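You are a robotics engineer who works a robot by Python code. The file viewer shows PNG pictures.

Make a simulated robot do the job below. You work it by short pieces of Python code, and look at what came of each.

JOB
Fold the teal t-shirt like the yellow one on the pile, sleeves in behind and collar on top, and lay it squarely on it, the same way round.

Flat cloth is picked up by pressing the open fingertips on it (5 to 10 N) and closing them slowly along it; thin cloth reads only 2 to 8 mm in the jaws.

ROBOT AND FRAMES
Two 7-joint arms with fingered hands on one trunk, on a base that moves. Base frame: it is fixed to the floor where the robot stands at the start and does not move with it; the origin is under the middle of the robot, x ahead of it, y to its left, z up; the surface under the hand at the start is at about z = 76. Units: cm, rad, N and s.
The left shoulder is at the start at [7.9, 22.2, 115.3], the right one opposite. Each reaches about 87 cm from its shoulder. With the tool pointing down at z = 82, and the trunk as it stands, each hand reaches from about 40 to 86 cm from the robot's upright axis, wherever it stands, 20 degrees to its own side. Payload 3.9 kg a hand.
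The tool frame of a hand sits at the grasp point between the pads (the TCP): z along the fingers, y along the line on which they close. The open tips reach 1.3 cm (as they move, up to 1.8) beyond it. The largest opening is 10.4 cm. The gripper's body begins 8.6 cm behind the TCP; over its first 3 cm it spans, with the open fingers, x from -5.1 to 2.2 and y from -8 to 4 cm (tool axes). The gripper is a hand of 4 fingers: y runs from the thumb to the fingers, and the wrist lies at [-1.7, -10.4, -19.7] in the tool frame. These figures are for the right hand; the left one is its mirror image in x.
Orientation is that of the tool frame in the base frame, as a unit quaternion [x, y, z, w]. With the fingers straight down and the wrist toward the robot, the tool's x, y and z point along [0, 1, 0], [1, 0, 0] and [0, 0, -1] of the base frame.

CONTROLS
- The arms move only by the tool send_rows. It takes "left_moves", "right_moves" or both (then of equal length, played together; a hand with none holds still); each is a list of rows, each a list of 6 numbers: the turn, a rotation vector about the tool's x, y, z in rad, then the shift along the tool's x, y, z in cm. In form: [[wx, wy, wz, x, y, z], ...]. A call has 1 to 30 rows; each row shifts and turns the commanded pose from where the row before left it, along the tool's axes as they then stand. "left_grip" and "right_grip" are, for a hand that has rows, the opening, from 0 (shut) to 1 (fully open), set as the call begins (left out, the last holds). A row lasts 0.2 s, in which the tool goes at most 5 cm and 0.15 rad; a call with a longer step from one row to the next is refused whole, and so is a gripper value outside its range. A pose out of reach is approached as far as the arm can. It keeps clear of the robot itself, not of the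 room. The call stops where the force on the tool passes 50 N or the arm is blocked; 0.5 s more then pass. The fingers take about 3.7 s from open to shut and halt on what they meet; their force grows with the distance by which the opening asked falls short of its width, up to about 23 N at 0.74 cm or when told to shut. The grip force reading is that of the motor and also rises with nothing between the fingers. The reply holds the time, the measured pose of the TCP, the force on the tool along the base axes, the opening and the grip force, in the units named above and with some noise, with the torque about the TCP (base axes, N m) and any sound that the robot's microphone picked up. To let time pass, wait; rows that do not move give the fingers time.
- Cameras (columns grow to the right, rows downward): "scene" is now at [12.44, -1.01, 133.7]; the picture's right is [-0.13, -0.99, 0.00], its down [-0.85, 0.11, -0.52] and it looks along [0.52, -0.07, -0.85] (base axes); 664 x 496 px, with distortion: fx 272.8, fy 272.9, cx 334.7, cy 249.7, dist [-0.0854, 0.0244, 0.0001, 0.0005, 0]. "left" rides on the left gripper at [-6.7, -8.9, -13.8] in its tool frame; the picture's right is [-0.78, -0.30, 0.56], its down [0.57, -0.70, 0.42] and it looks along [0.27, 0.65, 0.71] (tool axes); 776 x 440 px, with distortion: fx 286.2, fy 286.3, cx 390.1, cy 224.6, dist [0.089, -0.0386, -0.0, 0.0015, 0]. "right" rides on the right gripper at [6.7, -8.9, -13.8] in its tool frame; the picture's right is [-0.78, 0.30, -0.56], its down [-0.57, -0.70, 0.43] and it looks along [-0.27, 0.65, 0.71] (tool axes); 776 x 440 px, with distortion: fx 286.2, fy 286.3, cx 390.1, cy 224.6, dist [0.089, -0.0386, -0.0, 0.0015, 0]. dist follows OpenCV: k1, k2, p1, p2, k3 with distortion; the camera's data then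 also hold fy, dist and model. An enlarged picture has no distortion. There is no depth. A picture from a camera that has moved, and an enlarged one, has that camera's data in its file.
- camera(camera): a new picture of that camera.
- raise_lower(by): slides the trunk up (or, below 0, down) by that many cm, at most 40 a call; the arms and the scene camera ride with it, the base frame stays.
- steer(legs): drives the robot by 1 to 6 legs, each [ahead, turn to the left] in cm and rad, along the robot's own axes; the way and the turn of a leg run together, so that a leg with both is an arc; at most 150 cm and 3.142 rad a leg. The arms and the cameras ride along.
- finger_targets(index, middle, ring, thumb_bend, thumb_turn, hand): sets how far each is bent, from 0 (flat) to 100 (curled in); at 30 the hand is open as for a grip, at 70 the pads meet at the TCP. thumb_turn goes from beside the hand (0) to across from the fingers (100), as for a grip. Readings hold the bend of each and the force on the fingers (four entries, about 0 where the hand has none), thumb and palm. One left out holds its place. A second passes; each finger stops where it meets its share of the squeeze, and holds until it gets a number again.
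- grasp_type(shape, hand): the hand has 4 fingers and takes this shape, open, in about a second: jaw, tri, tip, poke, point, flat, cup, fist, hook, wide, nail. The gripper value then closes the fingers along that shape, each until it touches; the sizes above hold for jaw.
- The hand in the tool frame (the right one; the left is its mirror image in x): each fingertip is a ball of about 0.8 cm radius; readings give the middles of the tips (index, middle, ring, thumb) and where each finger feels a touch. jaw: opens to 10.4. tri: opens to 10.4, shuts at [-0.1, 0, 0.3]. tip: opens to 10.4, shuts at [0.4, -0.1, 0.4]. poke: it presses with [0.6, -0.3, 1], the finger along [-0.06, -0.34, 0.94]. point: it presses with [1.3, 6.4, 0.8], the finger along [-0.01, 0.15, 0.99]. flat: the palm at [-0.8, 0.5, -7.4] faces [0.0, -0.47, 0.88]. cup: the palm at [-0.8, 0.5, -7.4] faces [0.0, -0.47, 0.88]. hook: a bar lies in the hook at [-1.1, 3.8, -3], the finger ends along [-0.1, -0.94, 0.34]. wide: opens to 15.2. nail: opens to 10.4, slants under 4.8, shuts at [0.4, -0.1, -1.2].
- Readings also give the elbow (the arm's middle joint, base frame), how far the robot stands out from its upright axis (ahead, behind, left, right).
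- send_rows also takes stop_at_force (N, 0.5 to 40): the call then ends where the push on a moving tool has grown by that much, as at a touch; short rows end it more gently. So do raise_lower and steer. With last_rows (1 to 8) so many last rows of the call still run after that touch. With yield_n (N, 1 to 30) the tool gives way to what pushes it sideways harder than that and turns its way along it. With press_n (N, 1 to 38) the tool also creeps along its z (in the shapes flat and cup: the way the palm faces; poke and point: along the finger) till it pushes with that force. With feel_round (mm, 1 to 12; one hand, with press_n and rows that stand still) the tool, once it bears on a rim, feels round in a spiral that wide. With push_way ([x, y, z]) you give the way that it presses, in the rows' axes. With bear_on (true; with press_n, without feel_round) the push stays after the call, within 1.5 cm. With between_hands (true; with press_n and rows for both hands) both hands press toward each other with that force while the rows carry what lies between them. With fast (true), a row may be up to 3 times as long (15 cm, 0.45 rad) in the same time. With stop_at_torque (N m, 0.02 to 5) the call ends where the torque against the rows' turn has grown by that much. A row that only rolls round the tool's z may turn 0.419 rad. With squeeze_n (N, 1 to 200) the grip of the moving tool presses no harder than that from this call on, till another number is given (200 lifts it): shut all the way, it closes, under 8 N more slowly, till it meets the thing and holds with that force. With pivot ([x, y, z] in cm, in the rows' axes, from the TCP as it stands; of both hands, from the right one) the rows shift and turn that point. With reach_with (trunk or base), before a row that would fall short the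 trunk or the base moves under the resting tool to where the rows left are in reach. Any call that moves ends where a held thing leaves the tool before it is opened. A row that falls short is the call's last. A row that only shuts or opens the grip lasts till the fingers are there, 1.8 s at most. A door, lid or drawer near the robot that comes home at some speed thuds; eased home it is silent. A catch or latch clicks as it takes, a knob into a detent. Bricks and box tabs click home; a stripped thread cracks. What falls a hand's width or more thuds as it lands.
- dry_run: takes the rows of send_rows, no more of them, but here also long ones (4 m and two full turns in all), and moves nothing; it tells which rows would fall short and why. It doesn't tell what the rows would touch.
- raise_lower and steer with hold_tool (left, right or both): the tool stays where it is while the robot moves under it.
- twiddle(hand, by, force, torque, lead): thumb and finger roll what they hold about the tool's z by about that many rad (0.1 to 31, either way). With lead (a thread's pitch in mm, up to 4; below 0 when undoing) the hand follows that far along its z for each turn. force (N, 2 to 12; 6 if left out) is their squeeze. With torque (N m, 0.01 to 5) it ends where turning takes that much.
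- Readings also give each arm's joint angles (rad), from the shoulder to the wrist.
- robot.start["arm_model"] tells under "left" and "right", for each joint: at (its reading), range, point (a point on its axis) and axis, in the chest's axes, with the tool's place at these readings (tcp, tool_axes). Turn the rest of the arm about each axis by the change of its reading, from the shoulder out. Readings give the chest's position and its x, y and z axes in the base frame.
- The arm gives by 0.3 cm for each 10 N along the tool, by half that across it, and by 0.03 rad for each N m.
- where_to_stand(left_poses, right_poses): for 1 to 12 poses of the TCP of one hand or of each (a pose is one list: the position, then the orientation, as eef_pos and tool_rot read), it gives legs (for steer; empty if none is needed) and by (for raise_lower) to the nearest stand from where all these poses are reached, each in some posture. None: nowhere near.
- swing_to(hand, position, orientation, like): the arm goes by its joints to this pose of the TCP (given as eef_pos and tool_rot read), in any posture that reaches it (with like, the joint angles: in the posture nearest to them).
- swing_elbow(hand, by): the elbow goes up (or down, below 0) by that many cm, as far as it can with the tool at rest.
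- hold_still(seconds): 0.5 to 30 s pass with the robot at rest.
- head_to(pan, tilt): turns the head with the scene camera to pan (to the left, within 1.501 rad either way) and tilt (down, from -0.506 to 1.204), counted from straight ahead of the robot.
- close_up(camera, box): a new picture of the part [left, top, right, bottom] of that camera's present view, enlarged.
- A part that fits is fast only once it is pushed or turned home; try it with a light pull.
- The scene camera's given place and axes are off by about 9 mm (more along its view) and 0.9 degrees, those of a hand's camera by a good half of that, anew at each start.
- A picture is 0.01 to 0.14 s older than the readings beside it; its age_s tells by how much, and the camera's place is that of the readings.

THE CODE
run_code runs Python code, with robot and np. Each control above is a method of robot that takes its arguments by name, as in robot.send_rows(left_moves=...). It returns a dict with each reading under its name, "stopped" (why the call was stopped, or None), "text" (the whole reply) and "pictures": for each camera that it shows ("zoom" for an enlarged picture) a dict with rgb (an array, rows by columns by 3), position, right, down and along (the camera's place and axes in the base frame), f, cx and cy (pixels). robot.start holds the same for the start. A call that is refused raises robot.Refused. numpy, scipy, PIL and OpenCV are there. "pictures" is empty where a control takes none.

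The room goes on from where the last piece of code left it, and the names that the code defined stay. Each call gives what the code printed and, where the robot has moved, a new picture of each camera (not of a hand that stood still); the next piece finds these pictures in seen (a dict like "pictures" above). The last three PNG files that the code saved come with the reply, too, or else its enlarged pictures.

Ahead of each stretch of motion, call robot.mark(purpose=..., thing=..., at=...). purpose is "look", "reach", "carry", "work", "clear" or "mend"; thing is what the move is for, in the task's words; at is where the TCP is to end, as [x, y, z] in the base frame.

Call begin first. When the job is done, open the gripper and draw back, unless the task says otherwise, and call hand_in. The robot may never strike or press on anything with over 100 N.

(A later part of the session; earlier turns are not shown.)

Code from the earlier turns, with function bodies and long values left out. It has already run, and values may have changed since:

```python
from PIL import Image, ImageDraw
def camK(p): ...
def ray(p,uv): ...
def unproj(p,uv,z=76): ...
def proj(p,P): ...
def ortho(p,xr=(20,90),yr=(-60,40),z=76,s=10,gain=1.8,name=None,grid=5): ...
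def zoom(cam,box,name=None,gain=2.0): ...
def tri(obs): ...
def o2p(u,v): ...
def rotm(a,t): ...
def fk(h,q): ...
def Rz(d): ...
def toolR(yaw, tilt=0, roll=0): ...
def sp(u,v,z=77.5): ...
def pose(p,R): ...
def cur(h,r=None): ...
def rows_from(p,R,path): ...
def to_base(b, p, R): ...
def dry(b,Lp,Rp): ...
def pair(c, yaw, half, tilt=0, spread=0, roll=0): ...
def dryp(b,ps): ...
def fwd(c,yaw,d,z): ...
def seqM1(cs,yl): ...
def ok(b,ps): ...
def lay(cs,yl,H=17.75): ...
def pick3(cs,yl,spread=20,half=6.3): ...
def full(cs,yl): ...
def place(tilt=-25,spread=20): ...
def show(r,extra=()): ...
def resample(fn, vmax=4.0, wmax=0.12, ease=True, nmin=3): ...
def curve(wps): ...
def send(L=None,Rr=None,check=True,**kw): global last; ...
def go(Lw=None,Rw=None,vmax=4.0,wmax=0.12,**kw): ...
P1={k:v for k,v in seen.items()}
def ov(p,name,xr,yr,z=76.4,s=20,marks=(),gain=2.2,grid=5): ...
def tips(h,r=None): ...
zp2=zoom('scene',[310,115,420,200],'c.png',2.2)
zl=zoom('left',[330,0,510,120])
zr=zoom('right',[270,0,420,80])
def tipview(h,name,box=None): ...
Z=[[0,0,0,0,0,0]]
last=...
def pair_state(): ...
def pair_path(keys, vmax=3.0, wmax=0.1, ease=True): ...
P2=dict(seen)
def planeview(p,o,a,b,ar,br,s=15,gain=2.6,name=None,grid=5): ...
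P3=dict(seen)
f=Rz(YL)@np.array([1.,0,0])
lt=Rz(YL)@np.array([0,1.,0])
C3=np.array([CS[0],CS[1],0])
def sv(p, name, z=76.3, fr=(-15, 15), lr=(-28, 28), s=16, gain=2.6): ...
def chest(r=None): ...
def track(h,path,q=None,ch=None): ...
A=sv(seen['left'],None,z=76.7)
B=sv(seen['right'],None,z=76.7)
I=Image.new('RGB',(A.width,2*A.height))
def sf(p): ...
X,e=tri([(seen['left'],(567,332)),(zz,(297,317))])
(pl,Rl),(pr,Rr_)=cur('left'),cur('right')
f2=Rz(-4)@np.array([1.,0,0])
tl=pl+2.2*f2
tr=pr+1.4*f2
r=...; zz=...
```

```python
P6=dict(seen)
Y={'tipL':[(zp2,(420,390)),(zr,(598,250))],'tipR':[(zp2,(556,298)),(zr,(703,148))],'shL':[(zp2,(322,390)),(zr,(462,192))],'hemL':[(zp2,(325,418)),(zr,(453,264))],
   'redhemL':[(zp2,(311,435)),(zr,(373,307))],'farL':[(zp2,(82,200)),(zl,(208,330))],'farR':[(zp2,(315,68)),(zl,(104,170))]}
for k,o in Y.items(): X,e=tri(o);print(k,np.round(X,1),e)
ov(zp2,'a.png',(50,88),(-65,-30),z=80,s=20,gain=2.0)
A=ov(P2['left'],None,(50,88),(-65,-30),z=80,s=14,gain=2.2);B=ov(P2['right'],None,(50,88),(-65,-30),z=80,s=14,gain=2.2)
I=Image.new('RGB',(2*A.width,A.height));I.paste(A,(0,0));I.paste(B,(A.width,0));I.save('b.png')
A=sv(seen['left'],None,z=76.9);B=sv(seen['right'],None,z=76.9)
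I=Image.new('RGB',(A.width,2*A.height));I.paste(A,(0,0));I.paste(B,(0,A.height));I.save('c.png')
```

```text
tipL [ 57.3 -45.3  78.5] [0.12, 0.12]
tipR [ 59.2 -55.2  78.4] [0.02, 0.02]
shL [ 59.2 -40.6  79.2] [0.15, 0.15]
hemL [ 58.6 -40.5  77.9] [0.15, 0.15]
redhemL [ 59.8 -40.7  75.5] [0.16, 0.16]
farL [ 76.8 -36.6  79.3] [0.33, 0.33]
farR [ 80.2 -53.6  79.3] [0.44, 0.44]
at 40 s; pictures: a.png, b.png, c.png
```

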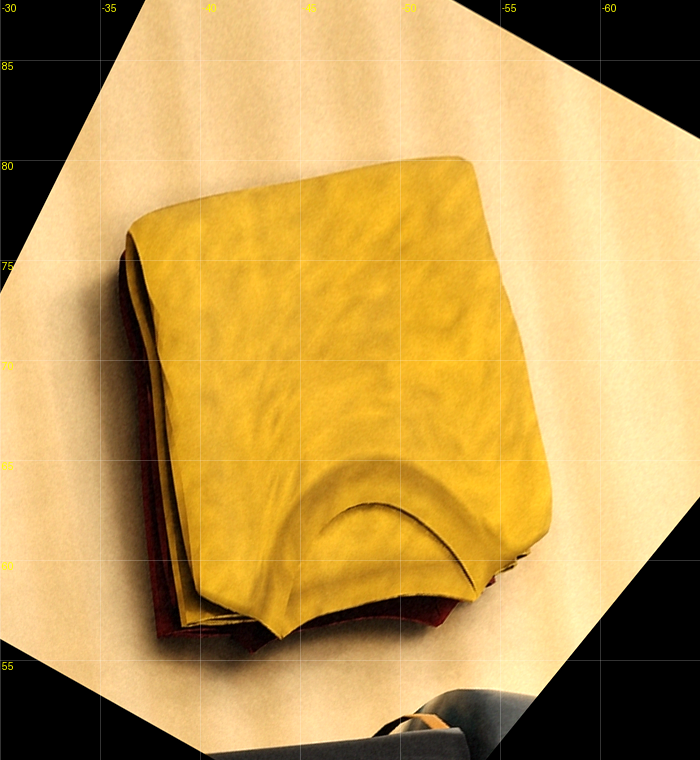

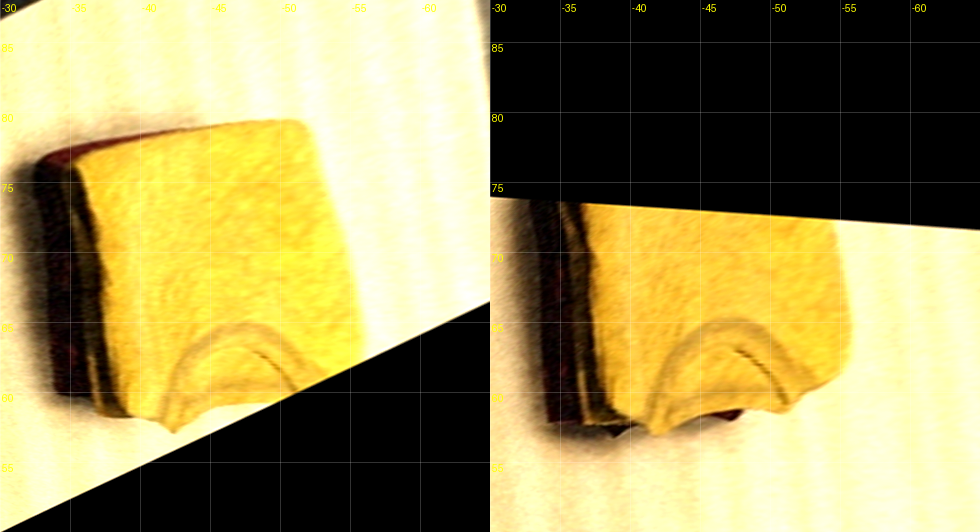

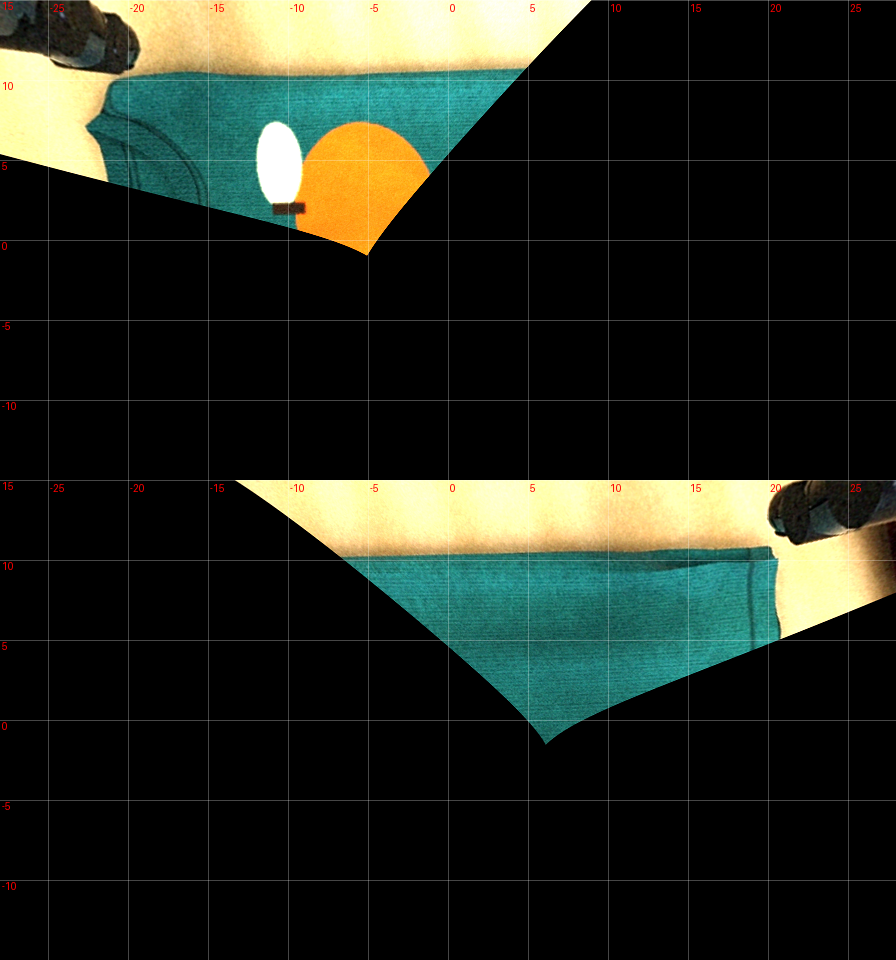

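```python
M3=C3+1.7*f+0.5*lt;Y3=-95.3;print(M3)
def dry0(Lp,Rp):
    t=robot.dry_run(left_moves=rows_from(*cur('left'),Lp),right_moves=rows_from(*cur('right'),Rp))['text']
    return [l for l in t.split('\n') if 'fingertips' not in l]
def brief(l):
    if l[0].startswith('every'): return 'OK'
    return ';'.join(x[0]+x.split('short: row')[1].split('(')[0].replace(' ','')+':'+x.split(': ')[2].split(';')[0][:28].replace('the arm would meet the other','ARMS') for x in l if 'short: row' in x)
def at(c,z): return np.array([c[0],c[1],z])
for half in (6.3,6.9):
  for roll in (0,-7,-12,-18):
    s=[]
    for spread in (0,6,12,18,24):
        ps=[pair(at(M3,87),-45,13,0,10,0),pair(at(M3,84),Y3,half+1.5,0,spread,roll),pair(at(M3,77.5),Y3,half,0,spread,roll),pair(at(M3,102),Y3,half,0,spread,roll),pair(at(M3,102),-50,half,0,spread,roll),pair(at(M3,102),-10,half,0,spread,roll)]
        s.append(brief(dry0([p[0] for p in ps],[p[1] for p in ps])))
    print(half,roll,s)
```

```text
[61.24826313 -9.71090481  0.        ]
6.3 0 ['l4:ARMS;r4:ARMS', 'OK', 'OK', 'OK', 'OK']
6.3 -7 ['OK', 'OK', 'OK', 'OK', 'OK']
6.3 -12 ['OK', 'OK', 'OK', 'OK', 'OK']
6.3 -18 ['r2,4:joint 6, 7 at its end (1 is ', 'OK', 'OK', 'l2,3:the arm is stretched', 'l2,3,4:the arm is stretched']
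6.9 0 ['l5:ARMS', 'OK', 'OK', 'OK', 'OK']
6.9 -7 ['OK', 'OK', 'OK', 'OK', 'OK']
6.9 -12 ['OK', 'OK', 'OK', 'OK', 'l3:the arm is stretched']
6.9 -18 ['r2,4:joint 6, 7 at its end (1 is ', 'OK', 'l3:the arm is stretched', 'l2,3,4:the arm is stretched', 'l2,3,4:the arm is stretched']
at 40 s; pictures: scene
```

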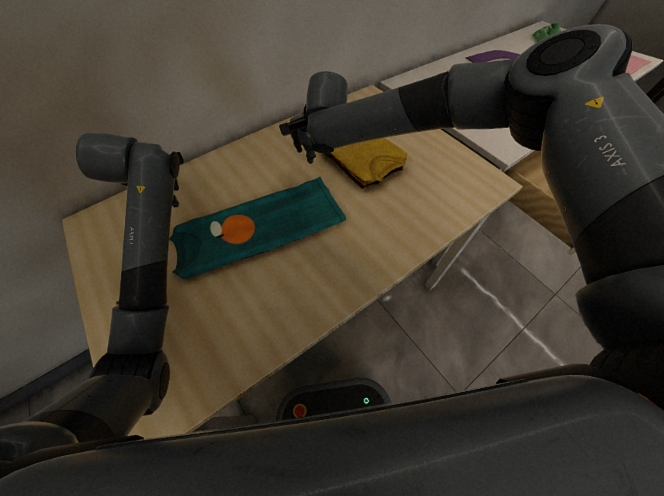

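```python
def base_now():
    b=last['robot x, y, heading'];return b[0],b[1],np.degrees(b[2])
def rel(b,p,R):
    # pose as it would be for the robot standing at b=(x,y,deg,dz), expressed for the present stand
    b0=base_now();Q=Rz(b0[2]-b[2]);return Q@(np.array(p)-[b[0],b[1],b[3]])+[b0[0],b0[1],0],Q@R
SP,RO,HF=12,-5,6.6
PC=np.array([79.4,-45.4]);PY=11.3;PZ=79.4
def placekeys(tilt):
    return [[*fwd(PC,PY,u,PZ+h),PY,HF,tilt*t,SP,RO] for u,h,t in ((-24,23,0),(-21.5,20.3,0),(-16,16.3,.25),(-10,11,.6),(-5,6,.9),(-1.2,2.6,1))]
def kp(k): return pair(k[:3],*k[3:])
pre=[pair(at(M3,87),-45,13,0,10,0),pair(at(M3,82),Y3,HF+.5,0,SP,RO),pair(at(M3,77.5),Y3,HF,0,SP,RO),pair(at(M3,103),Y3,HF,0,SP,RO),pair(at(M3,103),-50,HF,0,SP,RO)]
for x,y in ((9,-19),(10,-22),(10.5,-25),(11,-28)):
  for dz in (0,-6):
    s=[]
    for hd in (-18,-12,-6):
        t=''
        for tilt in (-8,-15,-22):
            ps=pre+[tuple(rel((x,y,hd,dz),*a) for a in kp(k)) for k in placekeys(tilt)]
            o=brief(dry0([p[0] for p in ps],[p[1] for p in ps]));t+='Y' if o=='OK' else ('s' if 'stretch' in o else 'A' if 'ARMS' in o else 'j')
        s.append((hd,t))
    print(x,y,dz,s)
print('stool',unproj(P1['right'],[(560,355),(545,405),(610,425)],0),'cabinet',unproj(P1['right'],[(680,200),(745,178)],0))
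print('drawer',unproj(seen['scene'] if False else P3['scene'],[(572,246),(510,200),(620,215)],60))
```

```text
9 -19 0 [(-18, 'sss'), (-12, 'Yss'), (-6, 'Yss')]
9 -19 -6 [(-18, 'sss'), (-12, 'Yss'), (-6, 'YYs')]
10 -22 0 [(-18, 'sss'), (-12, 'YYs'), (-6, 'YYs')]
10 -22 -6 [(-18, 'Yss'), (-12, 'YYs'), (-6, 'YYY')]
10.5 -25 0 [(-18, 'Yss'), (-12, 'YYs'), (-6, 'YYY')]
10.5 -25 -6 [(-18, 'Yss'), (-12, 'YYs'), (-6, 'YYY')]
11 -28 0 [(-18, 'Yss'), (-12, 'YYs'), (-6, 'YYY')]
11 -28 -6 [(-18, 'YYs'), (-12, 'YYY'), (-6, 'YYY')]
stool [[ -94.94734549 -119.28406872    0.        ]
 [ -85.1668901   -85.69656122    0.        ]
 [-137.2192364  -107.47826418    0.        ]] cabinet [[-4.77239890e+02 -7.97567870e+02  0.00000000e+00]
 [ 7.55423092e+03  1.11978830e+04 -1.42108547e-14]]
drawer [[  15.71891477  -98.53192836   60.        ]
 [  40.60871572  -95.18765007   60.        ]
 [  15.0084119  -127.45605913   60.        ]]
at 40 s; pictures: scene
```

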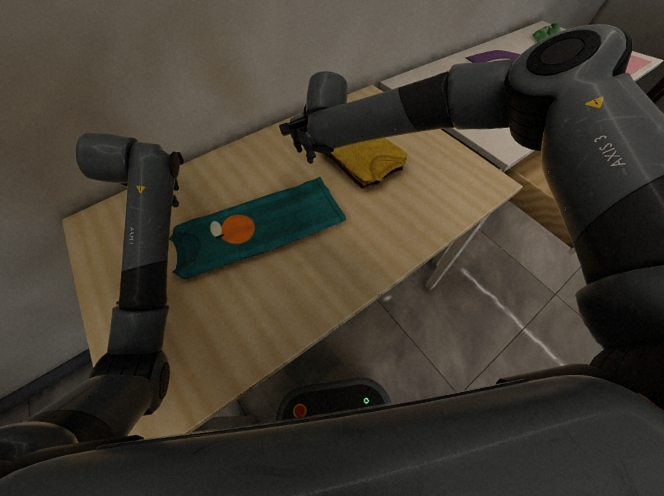

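```python
def camgap(L,Rr):
    return min(np.linalg.norm((a[0]+a[1]@np.array([-7,-9.6,-14.6]))-(b[0]+b[1]@np.array([7,-9.6,-14.6]))) for a,b in zip(L,Rr))
c,yw,Hn=pair_state();print(c,yw,Hn)
keys=[[*c,yw,Hn,0,0,0],[*at(M3+[3.5,0,0],86),-45,12,0,6,-2],[*at(M3+[0.4,0,0],83.2),-83,7.6,0.5,SP,RO],[*at(M3,80.3),Y3,HF,1,SP,RO]]
L,Rr=pair_path(keys,vmax=4,wmax=0.12);print(len(L),camgap(L,Rr))
print([np.round(e[1],0).tolist() for e in track('left',L)][::3])
robot.mark(purpose='reach',thing='teal t-shirt, both edges at mid-length',at=list(map(float,L[-1][0])))
r=send(L,Rr,left_grip=0.53,right_grip=0.53)
```

```text
[ 71.025 -11.24   86.565] -4.816915296492638 16.969935916201923
18 6.148652842062888
[[33.0, 19.0, 90.0], [35.0, 20.0, 91.0], [37.0, 20.0, 92.0], [39.0, 19.0, 94.0], [41.0, 17.0, 96.0], [42.0, 15.0, 97.0]]
t 44.6 stopped None base [3.51, -0.95, -0.376] chest z 115.04
left [ 67.77 -10.28  80.33] yaw -107.3 z [-0.09  0.01 -1.  ] F [-0.2, 0.2, 0.1] w 5.42 gf 0.0 elbow [43.39, 16.11, 99.1]
   tips [[-1.01, 3.53, 0.42], [1.16, 3.6, 0.4], [3.21, 3.55, 0.08], [0.05, -3.61, 0.26]] ff [0.0, 0.0, 0.1, 0.0, 0.0, 0.1] q [0.794, 0.436, -0.344, 1.119, 1.283, -1.548, -1.091]
right [54.6  -9.07 80.33] yaw -83.4 z [ 0.08 -0.01 -1.  ] F [-0.2, -0.1, -0.1] w 5.34 gf 0.0 elbow [32.4, -26.6, 112.0]
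   tips [[0.95, 3.5, 0.43], [-1.06, 3.47, 0.41], [-3.25, 3.51, 0.13], [0.01, -3.64, 0.29]] ff [0.0, 0.0, 0.1, 0.1, 0.0, 0.0] q [1.506, 0.073, -1.7, 1.412, 1.187, -1.74, 2.798]
at 45 s; pictures: scene, right, left
```

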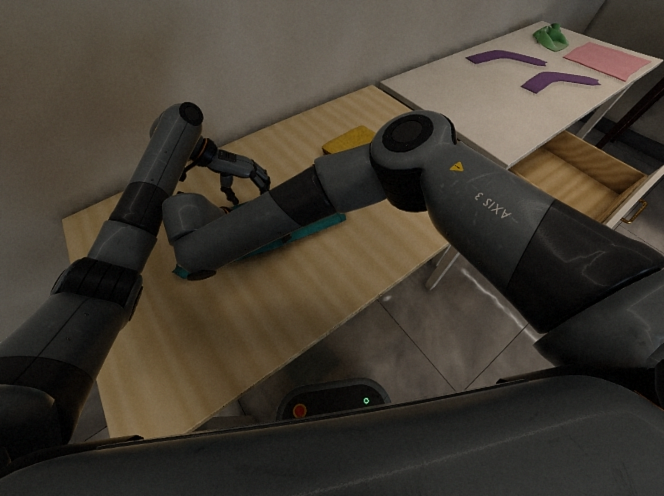

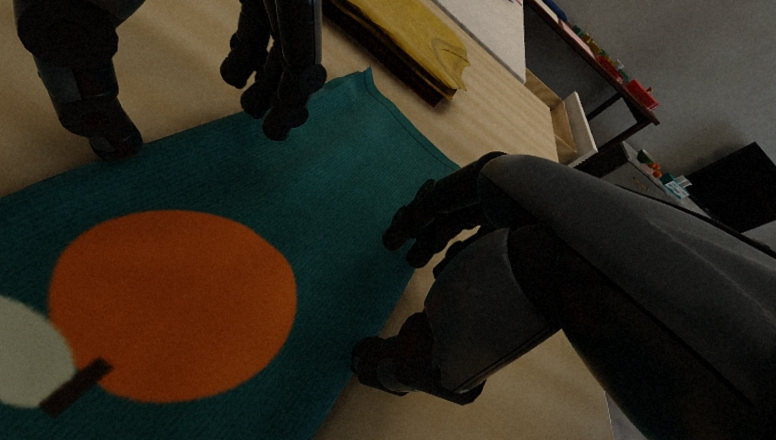

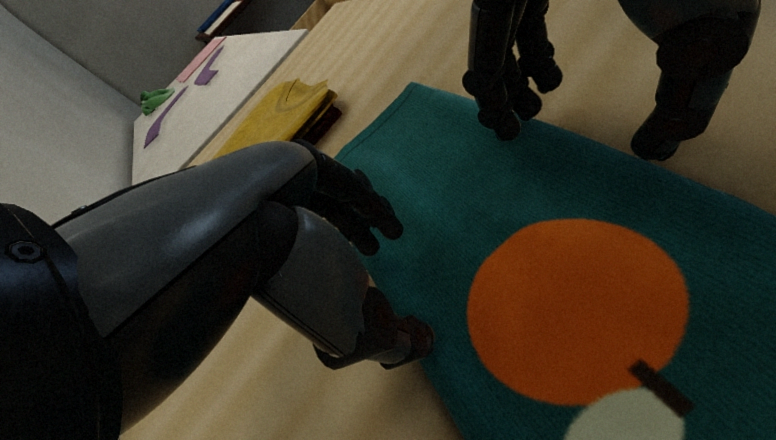

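```python
P7=dict(seen)
def svm(p,z,marks,fr=(-12,15),lr=(-16,24),s=20):
    I=planeview(p,C3+[0,0,z],-lt,f,lr,fr,s,2.8);D=ImageDraw.Draw(I)
    for m in marks:
        a=sf(m);u=(a[1]-lr[0])*s;v=(fr[1]-a[0])*s;D.ellipse([u-16,v-16,u+16,v+16],outline=(255,0,0),width=1)
    return I
mk=tips('left')+tips('right');print([sf(m).tolist() for m in mk])
svm(seen['left'],76.8,mk).save('a.png');svm(seen['right'],76.8,mk).save('b.png')
print(sf(tri([(seen['left'],(660,386)),(seen['right'],(76,386))])[0]))
```

```text
[[6.6, 2.6, 80.1], [8.7, 3.0, 79.9], [10.7, 3.3, 80.0], [8.9, -4.3, 80.0], [-3.2, 2.8, 80.0], [-5.2, 3.3, 79.9], [-7.3, 3.9, 80.0], [-5.8, -3.9, 80.0]]
[  1.8 -11.1  79.6]
at 45 s; pictures: a.png, b.png
```

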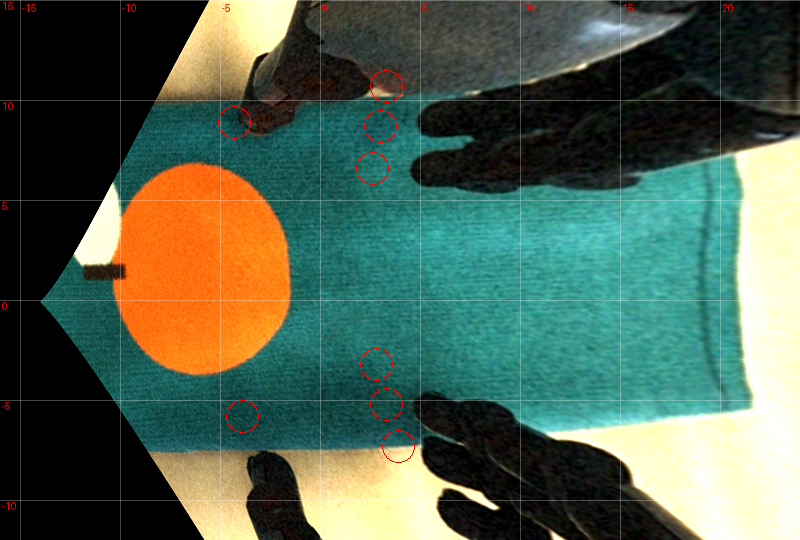

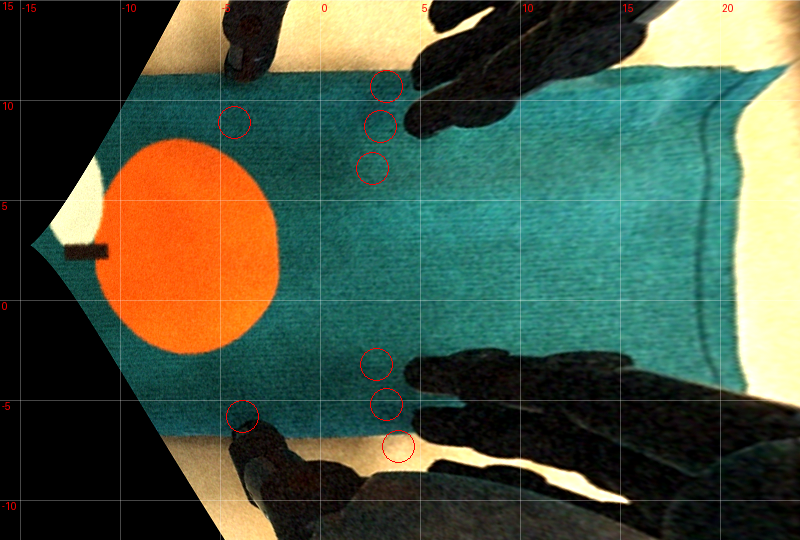

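```python
HF=6.4
a,b=pair(at(M3,78.0),Y3,HF,1,SP,RO);b=(b[0]+[0,0,0.4],b[1])
robot.mark(purpose='reach',thing='teal t-shirt, both edges at mid-length',at=list(map(float,a[0]-[0,0,0.6])))
r=go([a],[b],vmax=1.6)
last=robot.send_rows(left_moves=Z*8,right_moves=Z*8,press_n=8);show(last)
if last['left_wrist_force'][2]>5 and last['right_wrist_force'][2]>5:
    robot.mark(purpose='work',thing='teal t-shirt, pinch on the cross fold',at=list(map(float,cur('left')[0])))
    last=robot.send_rows(left_moves=Z*11,right_moves=Z*11,press_n=8,left_grip=0,right_grip=0);show(last)
```

```text
rows 4
t 46.0 stopped None base [3.51, -0.95, -0.376] chest z 115.1
left [ 67.64 -10.35  77.99] yaw -107.3 z [-0.09  0.01 -1.  ] F [-0.7, -0.1, 0.3] w 5.42 gf 0.0 elbow [43.29, 15.99, 99.0]
   tips [[-1.01, 3.53, 0.42], [1.16, 3.6, 0.4], [3.21, 3.55, 0.08], [0.05, -3.61, 0.26]] ff [0.0, 0.1, 0.1, 0.1, 0.0, 0.1] q [0.792, 0.436, -0.389, 1.068, 1.306, -1.494, -1.127]
right [54.99 -9.1  78.49] yaw -83.3 z [ 0.09 -0.01 -1.  ] F [-0.1, 0.0, 0.0] w 5.34 gf 0.0 elbow [32.21, -25.9, 110.91]
   tips [[0.95, 3.5, 0.43], [-1.06, 3.47, 0.41], [-3.25, 3.51, 0.13], [0.01, -3.64, 0.29]] ff [0.1, 0.1, 0.0, 0.1, 0.1, 0.1] q [1.478, 0.04, -1.73, 1.356, 1.159, -1.709, 2.793]
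t 48.0 stopped None base [3.51, -0.95, -0.376] chest z 115.07
left [ 67.56 -10.38  77.31] yaw -107.2 z [-0.08  0.01 -1.  ] F [0.4, 1.0, 8.4] w 5.54 gf 0.1 elbow [43.2, 15.79, 98.89]
   tips [[-1.01, 3.53, 0.42], [1.16, 3.6, 0.4], [3.21, 3.55, 0.08], [0.0, -3.78, 0.31]] ff [0.0, 0.0, 0.1, 0.1, 0.1, 0.0] q [0.791, 0.428, -0.394, 1.049, 1.299, -1.478, -1.143]
right [55.03 -9.06 77.6 ] yaw -83.3 z [ 0.09 -0.01 -1.  ] F [0.2, -0.4, 8.5] w 5.5 gf 0.1 elbow [32.1, -25.59, 110.31]
   tips [[0.95, 3.5, 0.43], [-1.06, 3.47, 0.41], [-3.25, 3.51, 0.13], [0.01, -3.64, 0.29]] ff [0.0, 0.1, 0.0, 0.1, 0.0, 0.0] q [1.459, 0.026, -1.742, 1.328, 1.145, -1.693, 2.787]
t 53.0 stopped None base [3.51, -0.95, -0.376] chest z 115.07
left [ 67.49 -10.38  77.33] yaw -107.3 z [-0.09  0.01 -1.  ] F [-2.2, 1.3, 8.2] w 0.0 gf 23.3 elbow [43.2, 15.79, 98.89]
   tips [[-0.7, 0.33, 0.34], [1.07, 0.55, 0.28], [2.92, 0.12, 0.11], [-0.02, -1.65, 0.28]] ff [0.0, 0.0, 0.0, 0.0, 0.0, 0.0] q [0.792, 0.428, -0.393, 1.047, 1.3, -1.482, -1.143]
right [55.12 -9.07 77.69] yaw -83.4 z [ 0.1  -0.01 -1.  ] F [2.0, -0.9, 8.3] w 0.0 gf 23.1 elbow [32.1, -25.5, 110.3]
   tips [[0.64, 0.43, 0.5], [-1.09, 0.42, 0.39], [-2.83, -0.01, 0.0], [-0.04, -1.27, 0.37]] ff [0.1, 0.0, 0.1, 0.1, 0.0, 0.0] q [1.461, 0.021, -1.742, 1.321, 1.145, -1.696, 2.787]
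at 53 s; pictures: scene, right, left
```

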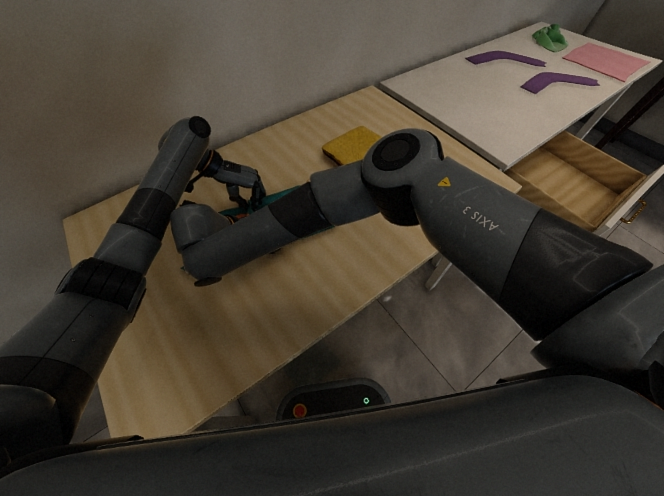

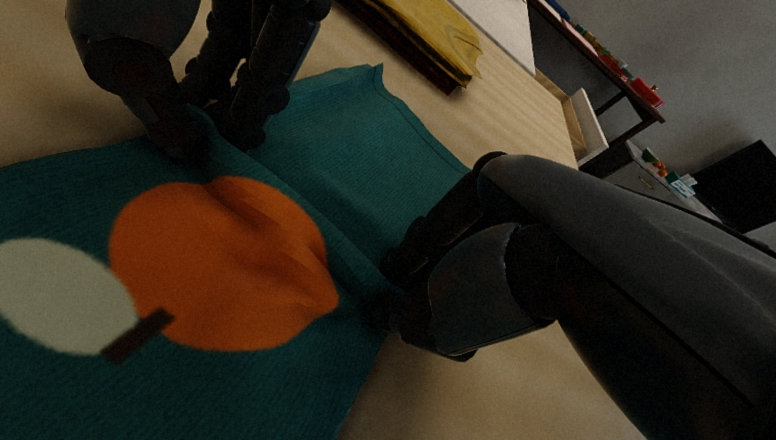

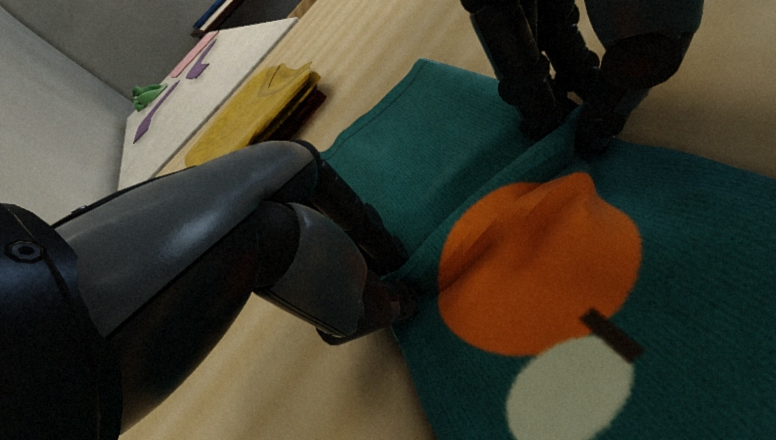

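```python
c,yw,Hn=pair_state();print(c,yw,Hn)
keys=[[*c,yw,Hn,1,SP,RO],[*at(c,82),yw,6.35,1,SP,RO],[*at(c,92),yw,6.45,0,SP,RO]]
L,Rr=pair_path(keys,vmax=1.8,wmax=0.1);print(len(L),camgap(L,Rr))
robot.mark(purpose='work',thing='teal t-shirt, fold in half by lifting its middle',at=list(map(float,at(L[-1][0],102))))
r=send(L,Rr)
```

```text
[61.305 -9.725 77.51 ] -96.04516992040496 6.2195859990838605
11 5.540923866316507
t 55.6 stopped None base [3.51, -0.95, -0.376] chest z 115.06
left [ 67.81 -10.38  91.5 ] yaw -107.6 z [-0.09  0.02 -1.  ] F [-2.0, 0.3, -0.5] w 0.0 gf 22.7 elbow [46.5, 19.69, 105.2]
   tips [[-0.7, 0.33, 0.34], [1.12, 0.53, 0.42], [2.92, 0.12, 0.11], [-0.01, -1.46, 0.28]] ff [0.1, 0.1, 0.0, 0.1, 0.0, 0.0] q [0.946, 0.668, -0.515, 1.288, 1.574, -1.56, -0.887]
right [54.97 -9.13 91.58] yaw -84.2 z [ 0.08  0.02 -1.  ] F [1.5, -0.2, -0.1] w 0.0 gf 23.0 elbow [32.5, -28.11, 120.09]
   tips [[0.64, 0.43, 0.5], [-1.14, 0.5, 0.43], [-2.83, -0.01, 0.0], [-0.09, -1.18, 0.42]] ff [0.0, 0.1, 0.1, 0.1, 0.0, 0.1] q [1.737, 0.208, -1.592, 1.557, 1.408, -1.805, 2.782]
at 56 s; pictures: scene, right, left
```

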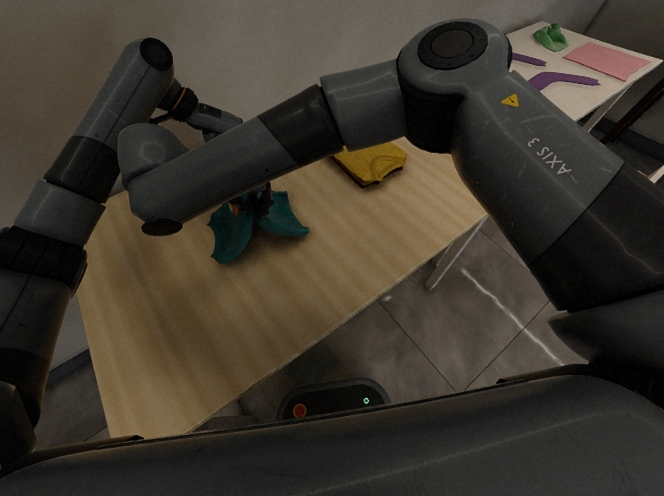

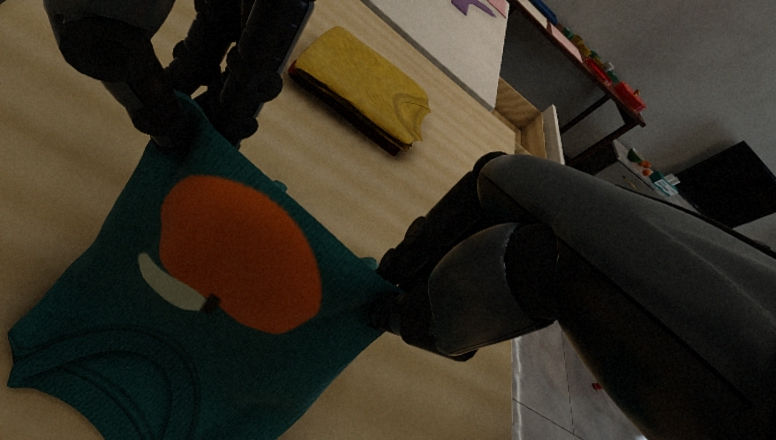

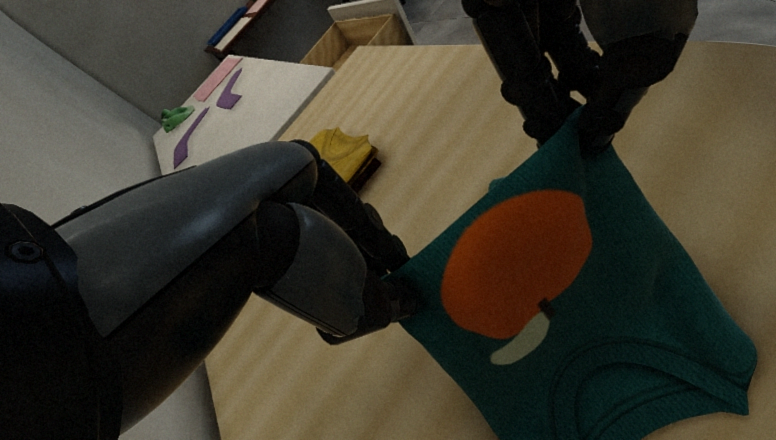

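```python
zoom('scene',[190,165,330,275],'a.png',3.2)
c,yw,Hn=pair_state();HF=6.3
CT=np.array([58.5,-19.5,103.5])
keys=[[*c,yw,Hn,0,SP,RO],[*at(c,97),yw,HF,0,SP,RO],[*at(c+[0,-0.3,0],101.5),yw+6,HF,0,SP,RO],[*at(c+[-0.8,-3,0],103.3),-62,HF,0,SP,RO],[*CT,-4,HF,0,SP,RO]]
L,Rr=pair_path(keys,vmax=1.9,wmax=0.085);print(len(L),camgap(L,Rr))
robot.mark(purpose='carry',thing='folded teal t-shirt',at=list(map(float,L[-1][0])))
r=send(L,Rr)
if r: zz=zoom('scene',[200,60,440,270],'b.png',2.8)
```

```text
26 5.307119355143703
t 65.6 stopped None base [3.51, -0.95, -0.376] chest z 115.08
left [ 58.91 -13.13 103.4 ] yaw -16.2 z [-0.02 -0.08 -1.  ] F [-0.3, -1.2, -0.3] w 0.0 gf 23.3 elbow [46.41, 24.49, 107.82]
   tips [[-0.7, 0.33, 0.34], [1.12, 0.53, 0.42], [2.95, 0.16, 0.09], [0.34, -1.45, 0.3]] ff [0.0, 0.1, 0.0, 0.1, 0.1, 0.0] q [0.955, 0.873, -0.726, 2.168, 0.796, -1.716, 1.295]
right [ 58.11 -25.76 103.46] yaw 8.2 z [-0.01  0.08 -1.  ] F [-0.3, 1.1, -0.3] w 0.0 gf 22.7 elbow [17.68, -47.71, 127.11]
   tips [[0.64, 0.43, 0.5], [-1.07, 0.43, 0.44], [-2.83, -0.01, 0.0], [-0.09, -1.18, 0.42]] ff [0.0, 0.0, 0.0, 0.0, 0.0, 0.1] q [1.77, 1.114, -1.604, 1.958, 1.445, -0.806, 0.848]
at 66 s; pictures: scene, right, left, a.png, b.png
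```

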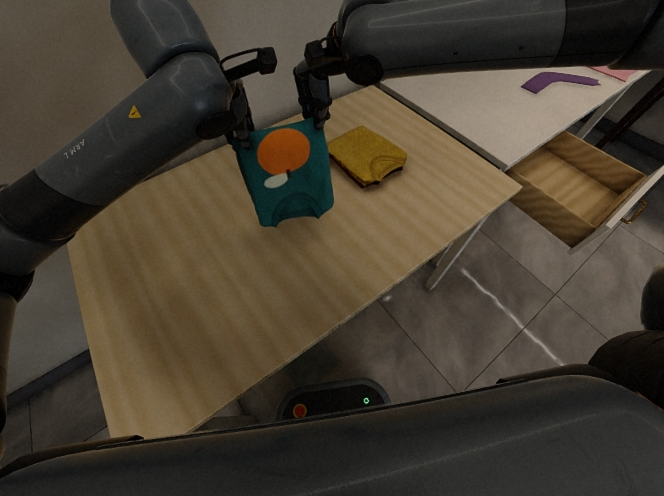

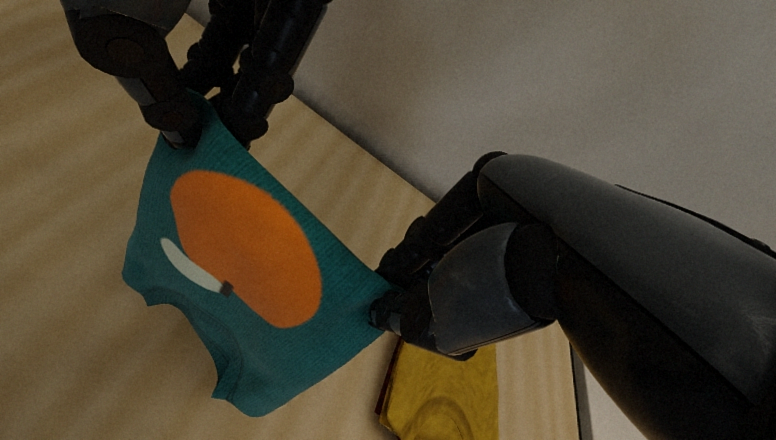

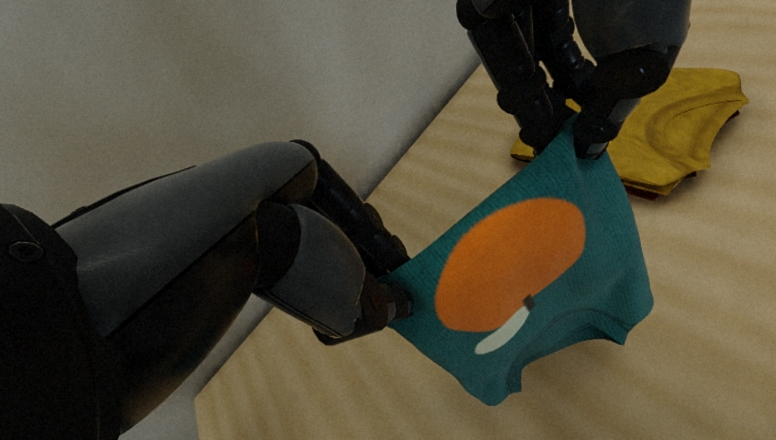

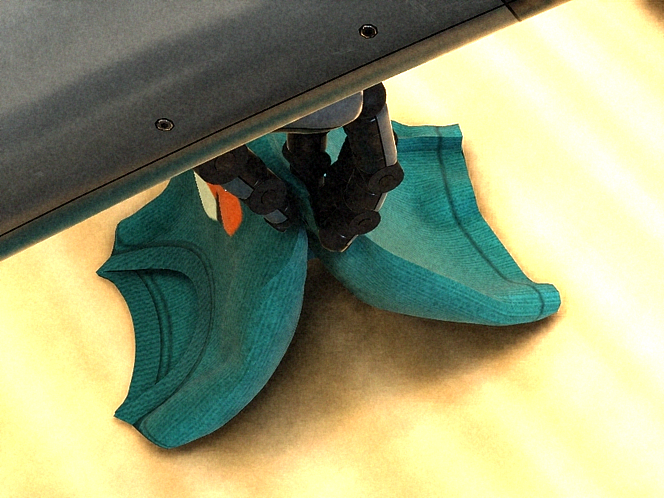

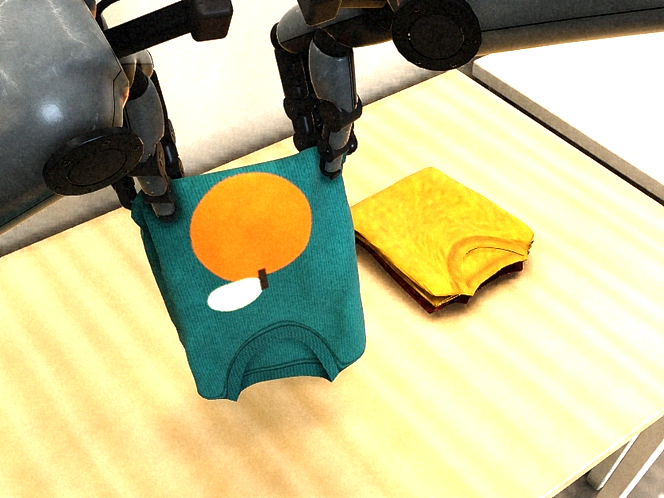

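```python
P8=dict(seen);c,yw,Hn=pair_state();fh=Rz(yw)@np.array([1.,0,0]);lh=Rz(yw)@np.array([0,1.,0])
def hf(X): d=X-c;return np.round([d@fh,d@lh,d[2]],1)
for k,o in {'tipL':[(zz,(236,402)),(seen['left'],(521,392)),(seen['right'],(147,306))],'tipR':[(zz,(333,382)),(seen['left'],(623,345)),(seen['right'],(212,398))],'stem':[(zz,(262,279)),(seen['left'],(529,302)),(seen['right'],(227,289))]}.items():
    X,e=tri(o);print(k,hf(X),e)
zoom('scene',[222,120,292,235],'a.png',3.5)
b0=base_now();B=(11,-27,-5)
ang=np.degrees(np.arctan2(B[1]-b0[1],B[0]-b0[0]));dist=np.hypot(B[1]-b0[1],B[0]-b0[0])
legs=[[0,float(np.radians(ang-b0[2]))],[float(dist),0],[0,float(np.radians(B[2]-ang))]];print(legs)
pn=Rz(B[2]-b0[2])@(c-[b0[0],b0[1],0])+[B[0],B[1],0];print('hands after',pn,yw+B[2]-b0[2])
for tilt in (-15,-22,-28):
    ps=[tuple(rel((*B,0),*a) for a in kp(k)) for k in placekeys(tilt)]
    print(tilt,brief(dry0([p[0] for p in ps],[p[1] for p in ps])))
```

```text
tipL [ -5.7   6.5 -20.3] [0.13, 0.47, 0.36]
tipR [ -7.8  -3.3 -20.2] [0.1, 0.36, 0.28]
stem [-3.9  0.9 -7.7] [0.21, 0.42, 0.22]
[[0, -0.9148243438027254], [27.105397986379025, 0], [0, 1.203557881203009]]
hands after [ 68.98952602 -29.0687913  103.43      ] 12.918868665545595
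-15 OK
-22 OK
-28 OK
at 66 s; pictures: scene, a.png
```

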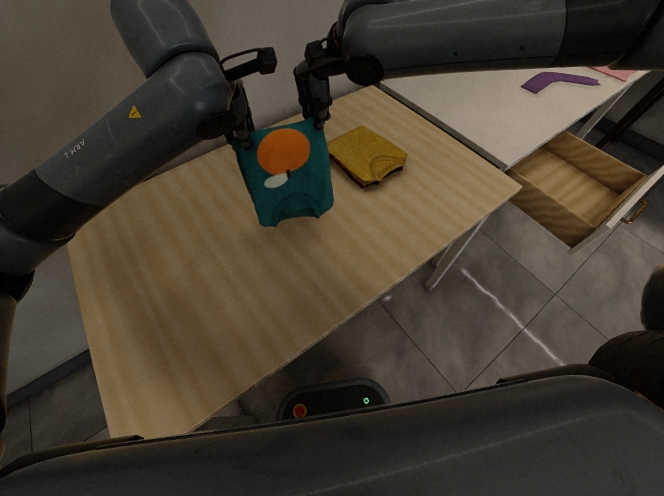

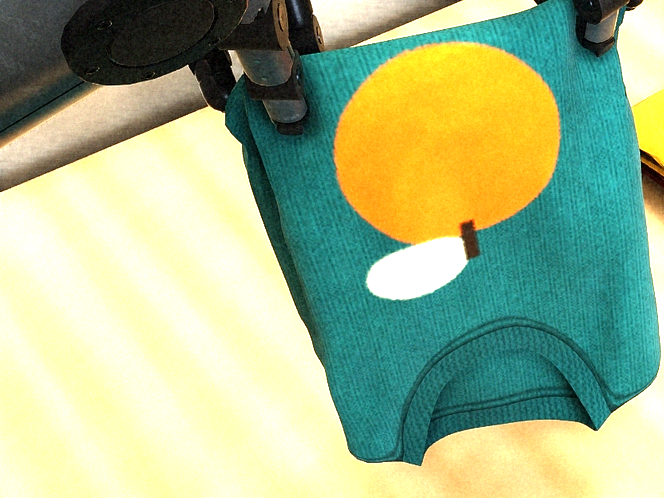

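```python
from scipy.optimize import fsolve
B=(10.7,-27,-5);AL=9.0
def endp(x):
    a,d=x;t=np.radians(B[2])-a;r_=AL/t
    return [b0[0]+d*np.cos(a)+r_*(np.sin(a+t)-np.sin(a))-B[0],b0[1]+d*np.sin(a)-r_*(np.cos(a+t)-np.cos(a))-B[1]]
a,d=fsolve(endp,[-1.4,20]);legs=[[0,float(a-np.radians(b0[2]))],[float(d),0],[AL,float(np.radians(B[2])-a)]];print(legs,np.degrees(a))
robot.mark(purpose='carry',thing='folded teal t-shirt, to the pile',at=[69.0,-23.0,103.4])
last=robot.steer(legs=legs);show(last)
```

```text
[[0, -1.1256071897266562], [20.19908055930954, 0], [9.0, 1.4143407271269397]] -86.03575445783767
t 74.0 stopped None base [9.91, -26.86, -0.124] chest z 115.07
left [ 66.87 -24.83 103.47] yaw -1.5 z [ 0.   -0.08 -1.  ] F [0.0, -1.1, -0.5] w 0.0 gf 23.2 elbow [45.3, 8.38, 107.78]
   tips [[-0.7, 0.33, 0.34], [1.1, 0.56, 0.33], [2.98, 0.08, 0.05], [0.37, -1.37, 0.29]] ff [0.0, 0.1, 0.0, 0.0, 0.0, 0.0] q [0.955, 0.871, -0.724, 2.168, 0.796, -1.716, 1.295]
right [ 69.29 -37.29 103.38] yaw 22.9 z [-0.03  0.08 -1.  ] F [-0.4, 1.3, -0.4] w 0.0 gf 23.1 elbow [35.71, -68.49, 127.4]
   tips [[0.72, 0.51, 0.44], [-1.12, 0.44, 0.42], [-2.83, -0.01, 0.0], [-0.21, -1.13, 0.32]] ff [0.1, 0.1, 0.1, 0.0, 0.0, 0.0] q [1.787, 1.114, -1.627, 1.958, 1.454, -0.794, 0.85]
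at 74 s; pictures: scene, right, left
```

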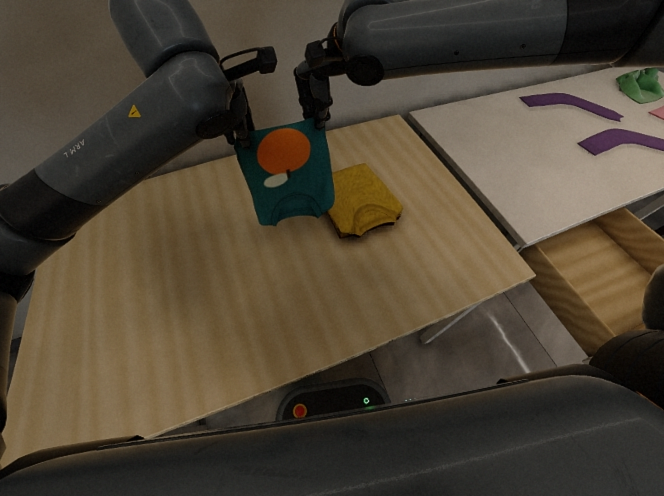

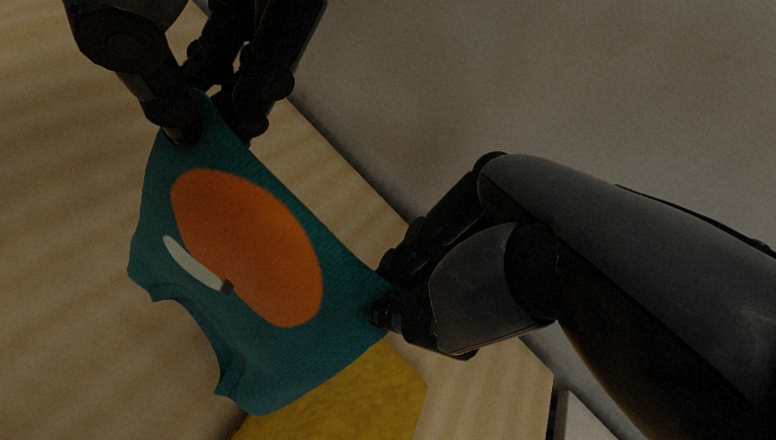

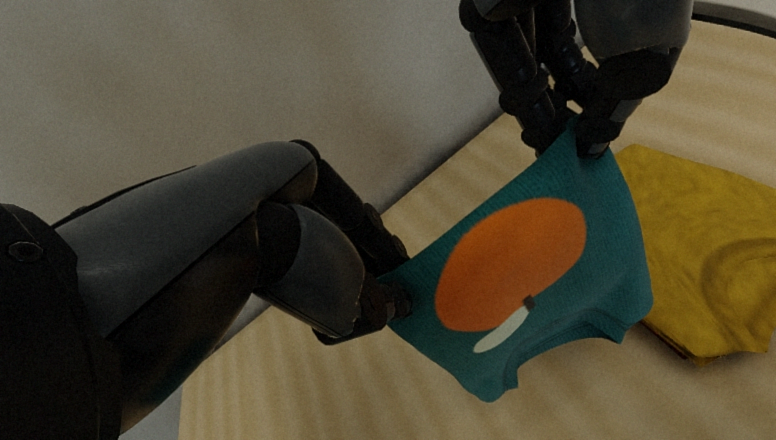

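```python
P9=dict(seen);zp3=zoom('scene',[315,150,420,245],'c.png',2.2)
pf=Rz(PY)@np.array([1.,0,0]);pl_=Rz(PY)@np.array([0,1.,0]);PC3=np.array([PC[0],PC[1],0])
def pv(p,z=79.4,fr=(-28,5),lr=(-14,14),s=16,gain=2.2): return planeview(p,PC3+[0,0,z],-pl_,pf,lr,fr,s,gain)
def row(ims,name):
    I=Image.new('RGB',(sum(i.width for i in ims),max(i.height for i in ims)));x=0
    for i in ims: I.paste(i,(x,0));x+=i.width
    I.save(name)
row([pv(zp2),pv(zp3)],'a.png');row([pv(seen['left']),pv(seen['right'])],'b.png')
```

```text
at 76 s; pictures: c.png, a.png, b.png
```

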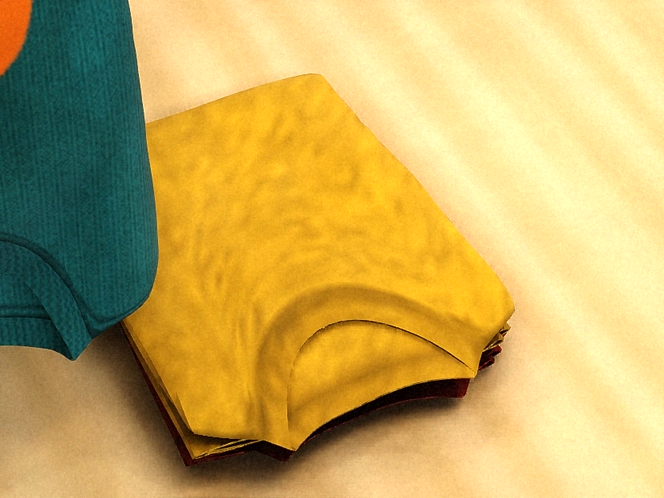

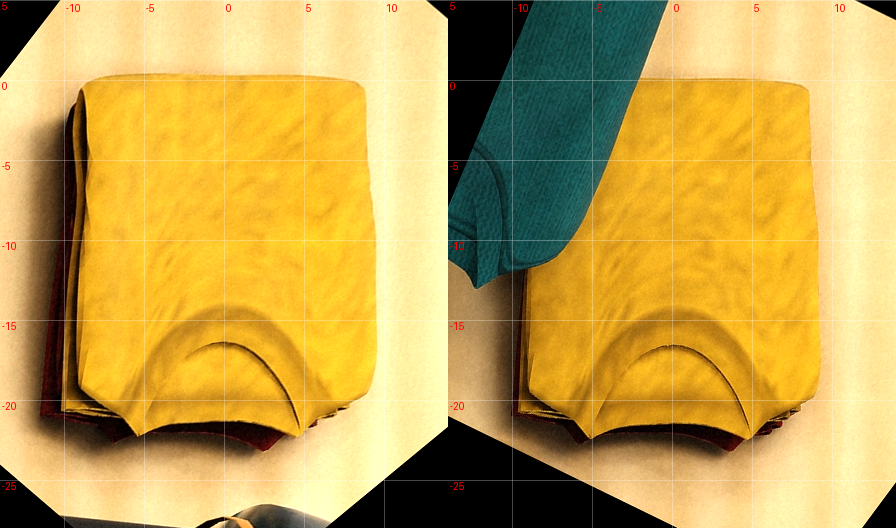

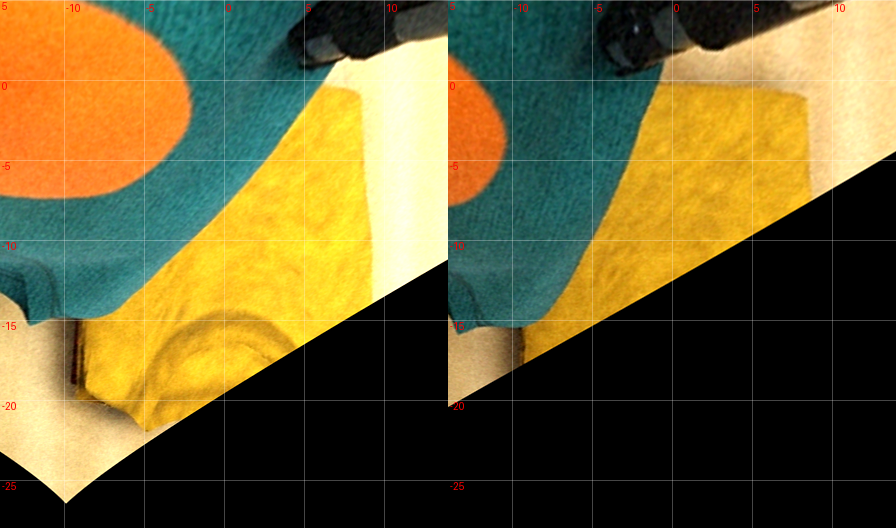

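```python
def pk(u,l,h,tilt,yaw=PY,half=None): 
    p=PC3+u*pf+l*pl_;return [p[0],p[1],PZ+h,yaw,half or HF,tilt,SP,RO]
c,yw,Hn=pair_state()
for u0 in (-29,-27):
    keys=[[*c,yw,Hn,0,SP,RO],pk(-20,9,24,-10),pk(u0+1,2,23,-20),pk(u0,0,21.5,-22)]
    L,Rr=pair_path(keys,vmax=2.2,wmax=0.085)
    rest=[kp(k) for k in (pk(-24,0,19,-22),pk(-18,0,16.5,-22),pk(-10,0,11,-22),pk(-5,0,6,-22),pk(-1.2,0,2.6,-22),pk(-0.3,0,5,-16))]
    o=dry0(L+[p[0] for p in rest],Rr+[p[1] for p in rest]);print(u0,len(L),camgap(L,Rr),o)
    if o[0].startswith('every'):break
if o[0].startswith('every'):
    robot.mark(purpose='carry',thing='folded teal t-shirt, in line with the pile',at=list(map(float,L[-1][0])))
    r=send(L,Rr);zz=zoom('scene',[290,100,500,310],'a.png',2.8)
```

```text
-29 15 2.787983182066706 ['every row is in reach']
t 79.9 stopped None base [9.9, -26.86, -0.124] chest z 115.11
left [ 49.74 -44.93 100.9 ] yaw -0.6 z [-0.37 -0.08 -0.92] F [-0.3, -0.5, -0.3] w 0.0 gf 23.4 elbow [50.69, -6.89, 117.3]
   tips [[-0.7, 0.33, 0.34], [1.1, 0.56, 0.33], [2.9, 0.04, 0.11], [0.37, -1.37, 0.29]] ff [0.0, 0.1, 0.0, 0.1, 0.0, 0.0] q [1.508, 0.494, -1.143, 2.007, 1.346, -1.7, 1.927]
right [ 52.19 -57.19 100.88] yaw 23.0 z [-0.38 -0.07 -0.92] F [-0.3, 0.6, -0.5] w 0.0 gf 22.9 elbow [19.8, -76.6, 126.81]
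   tips [[0.72, 0.51, 0.44], [-1.12, 0.44, 0.42], [-2.83, -0.01, 0.0], [-0.2, -1.16, 0.31]] ff [0.0, 0.1, 0.0, 0.0, 0.0, 0.1] q [1.761, 1.737, -1.635, 2.276, 1.857, -1.154, 0.356]
at 80 s; pictures: scene, right, left, a.png
```

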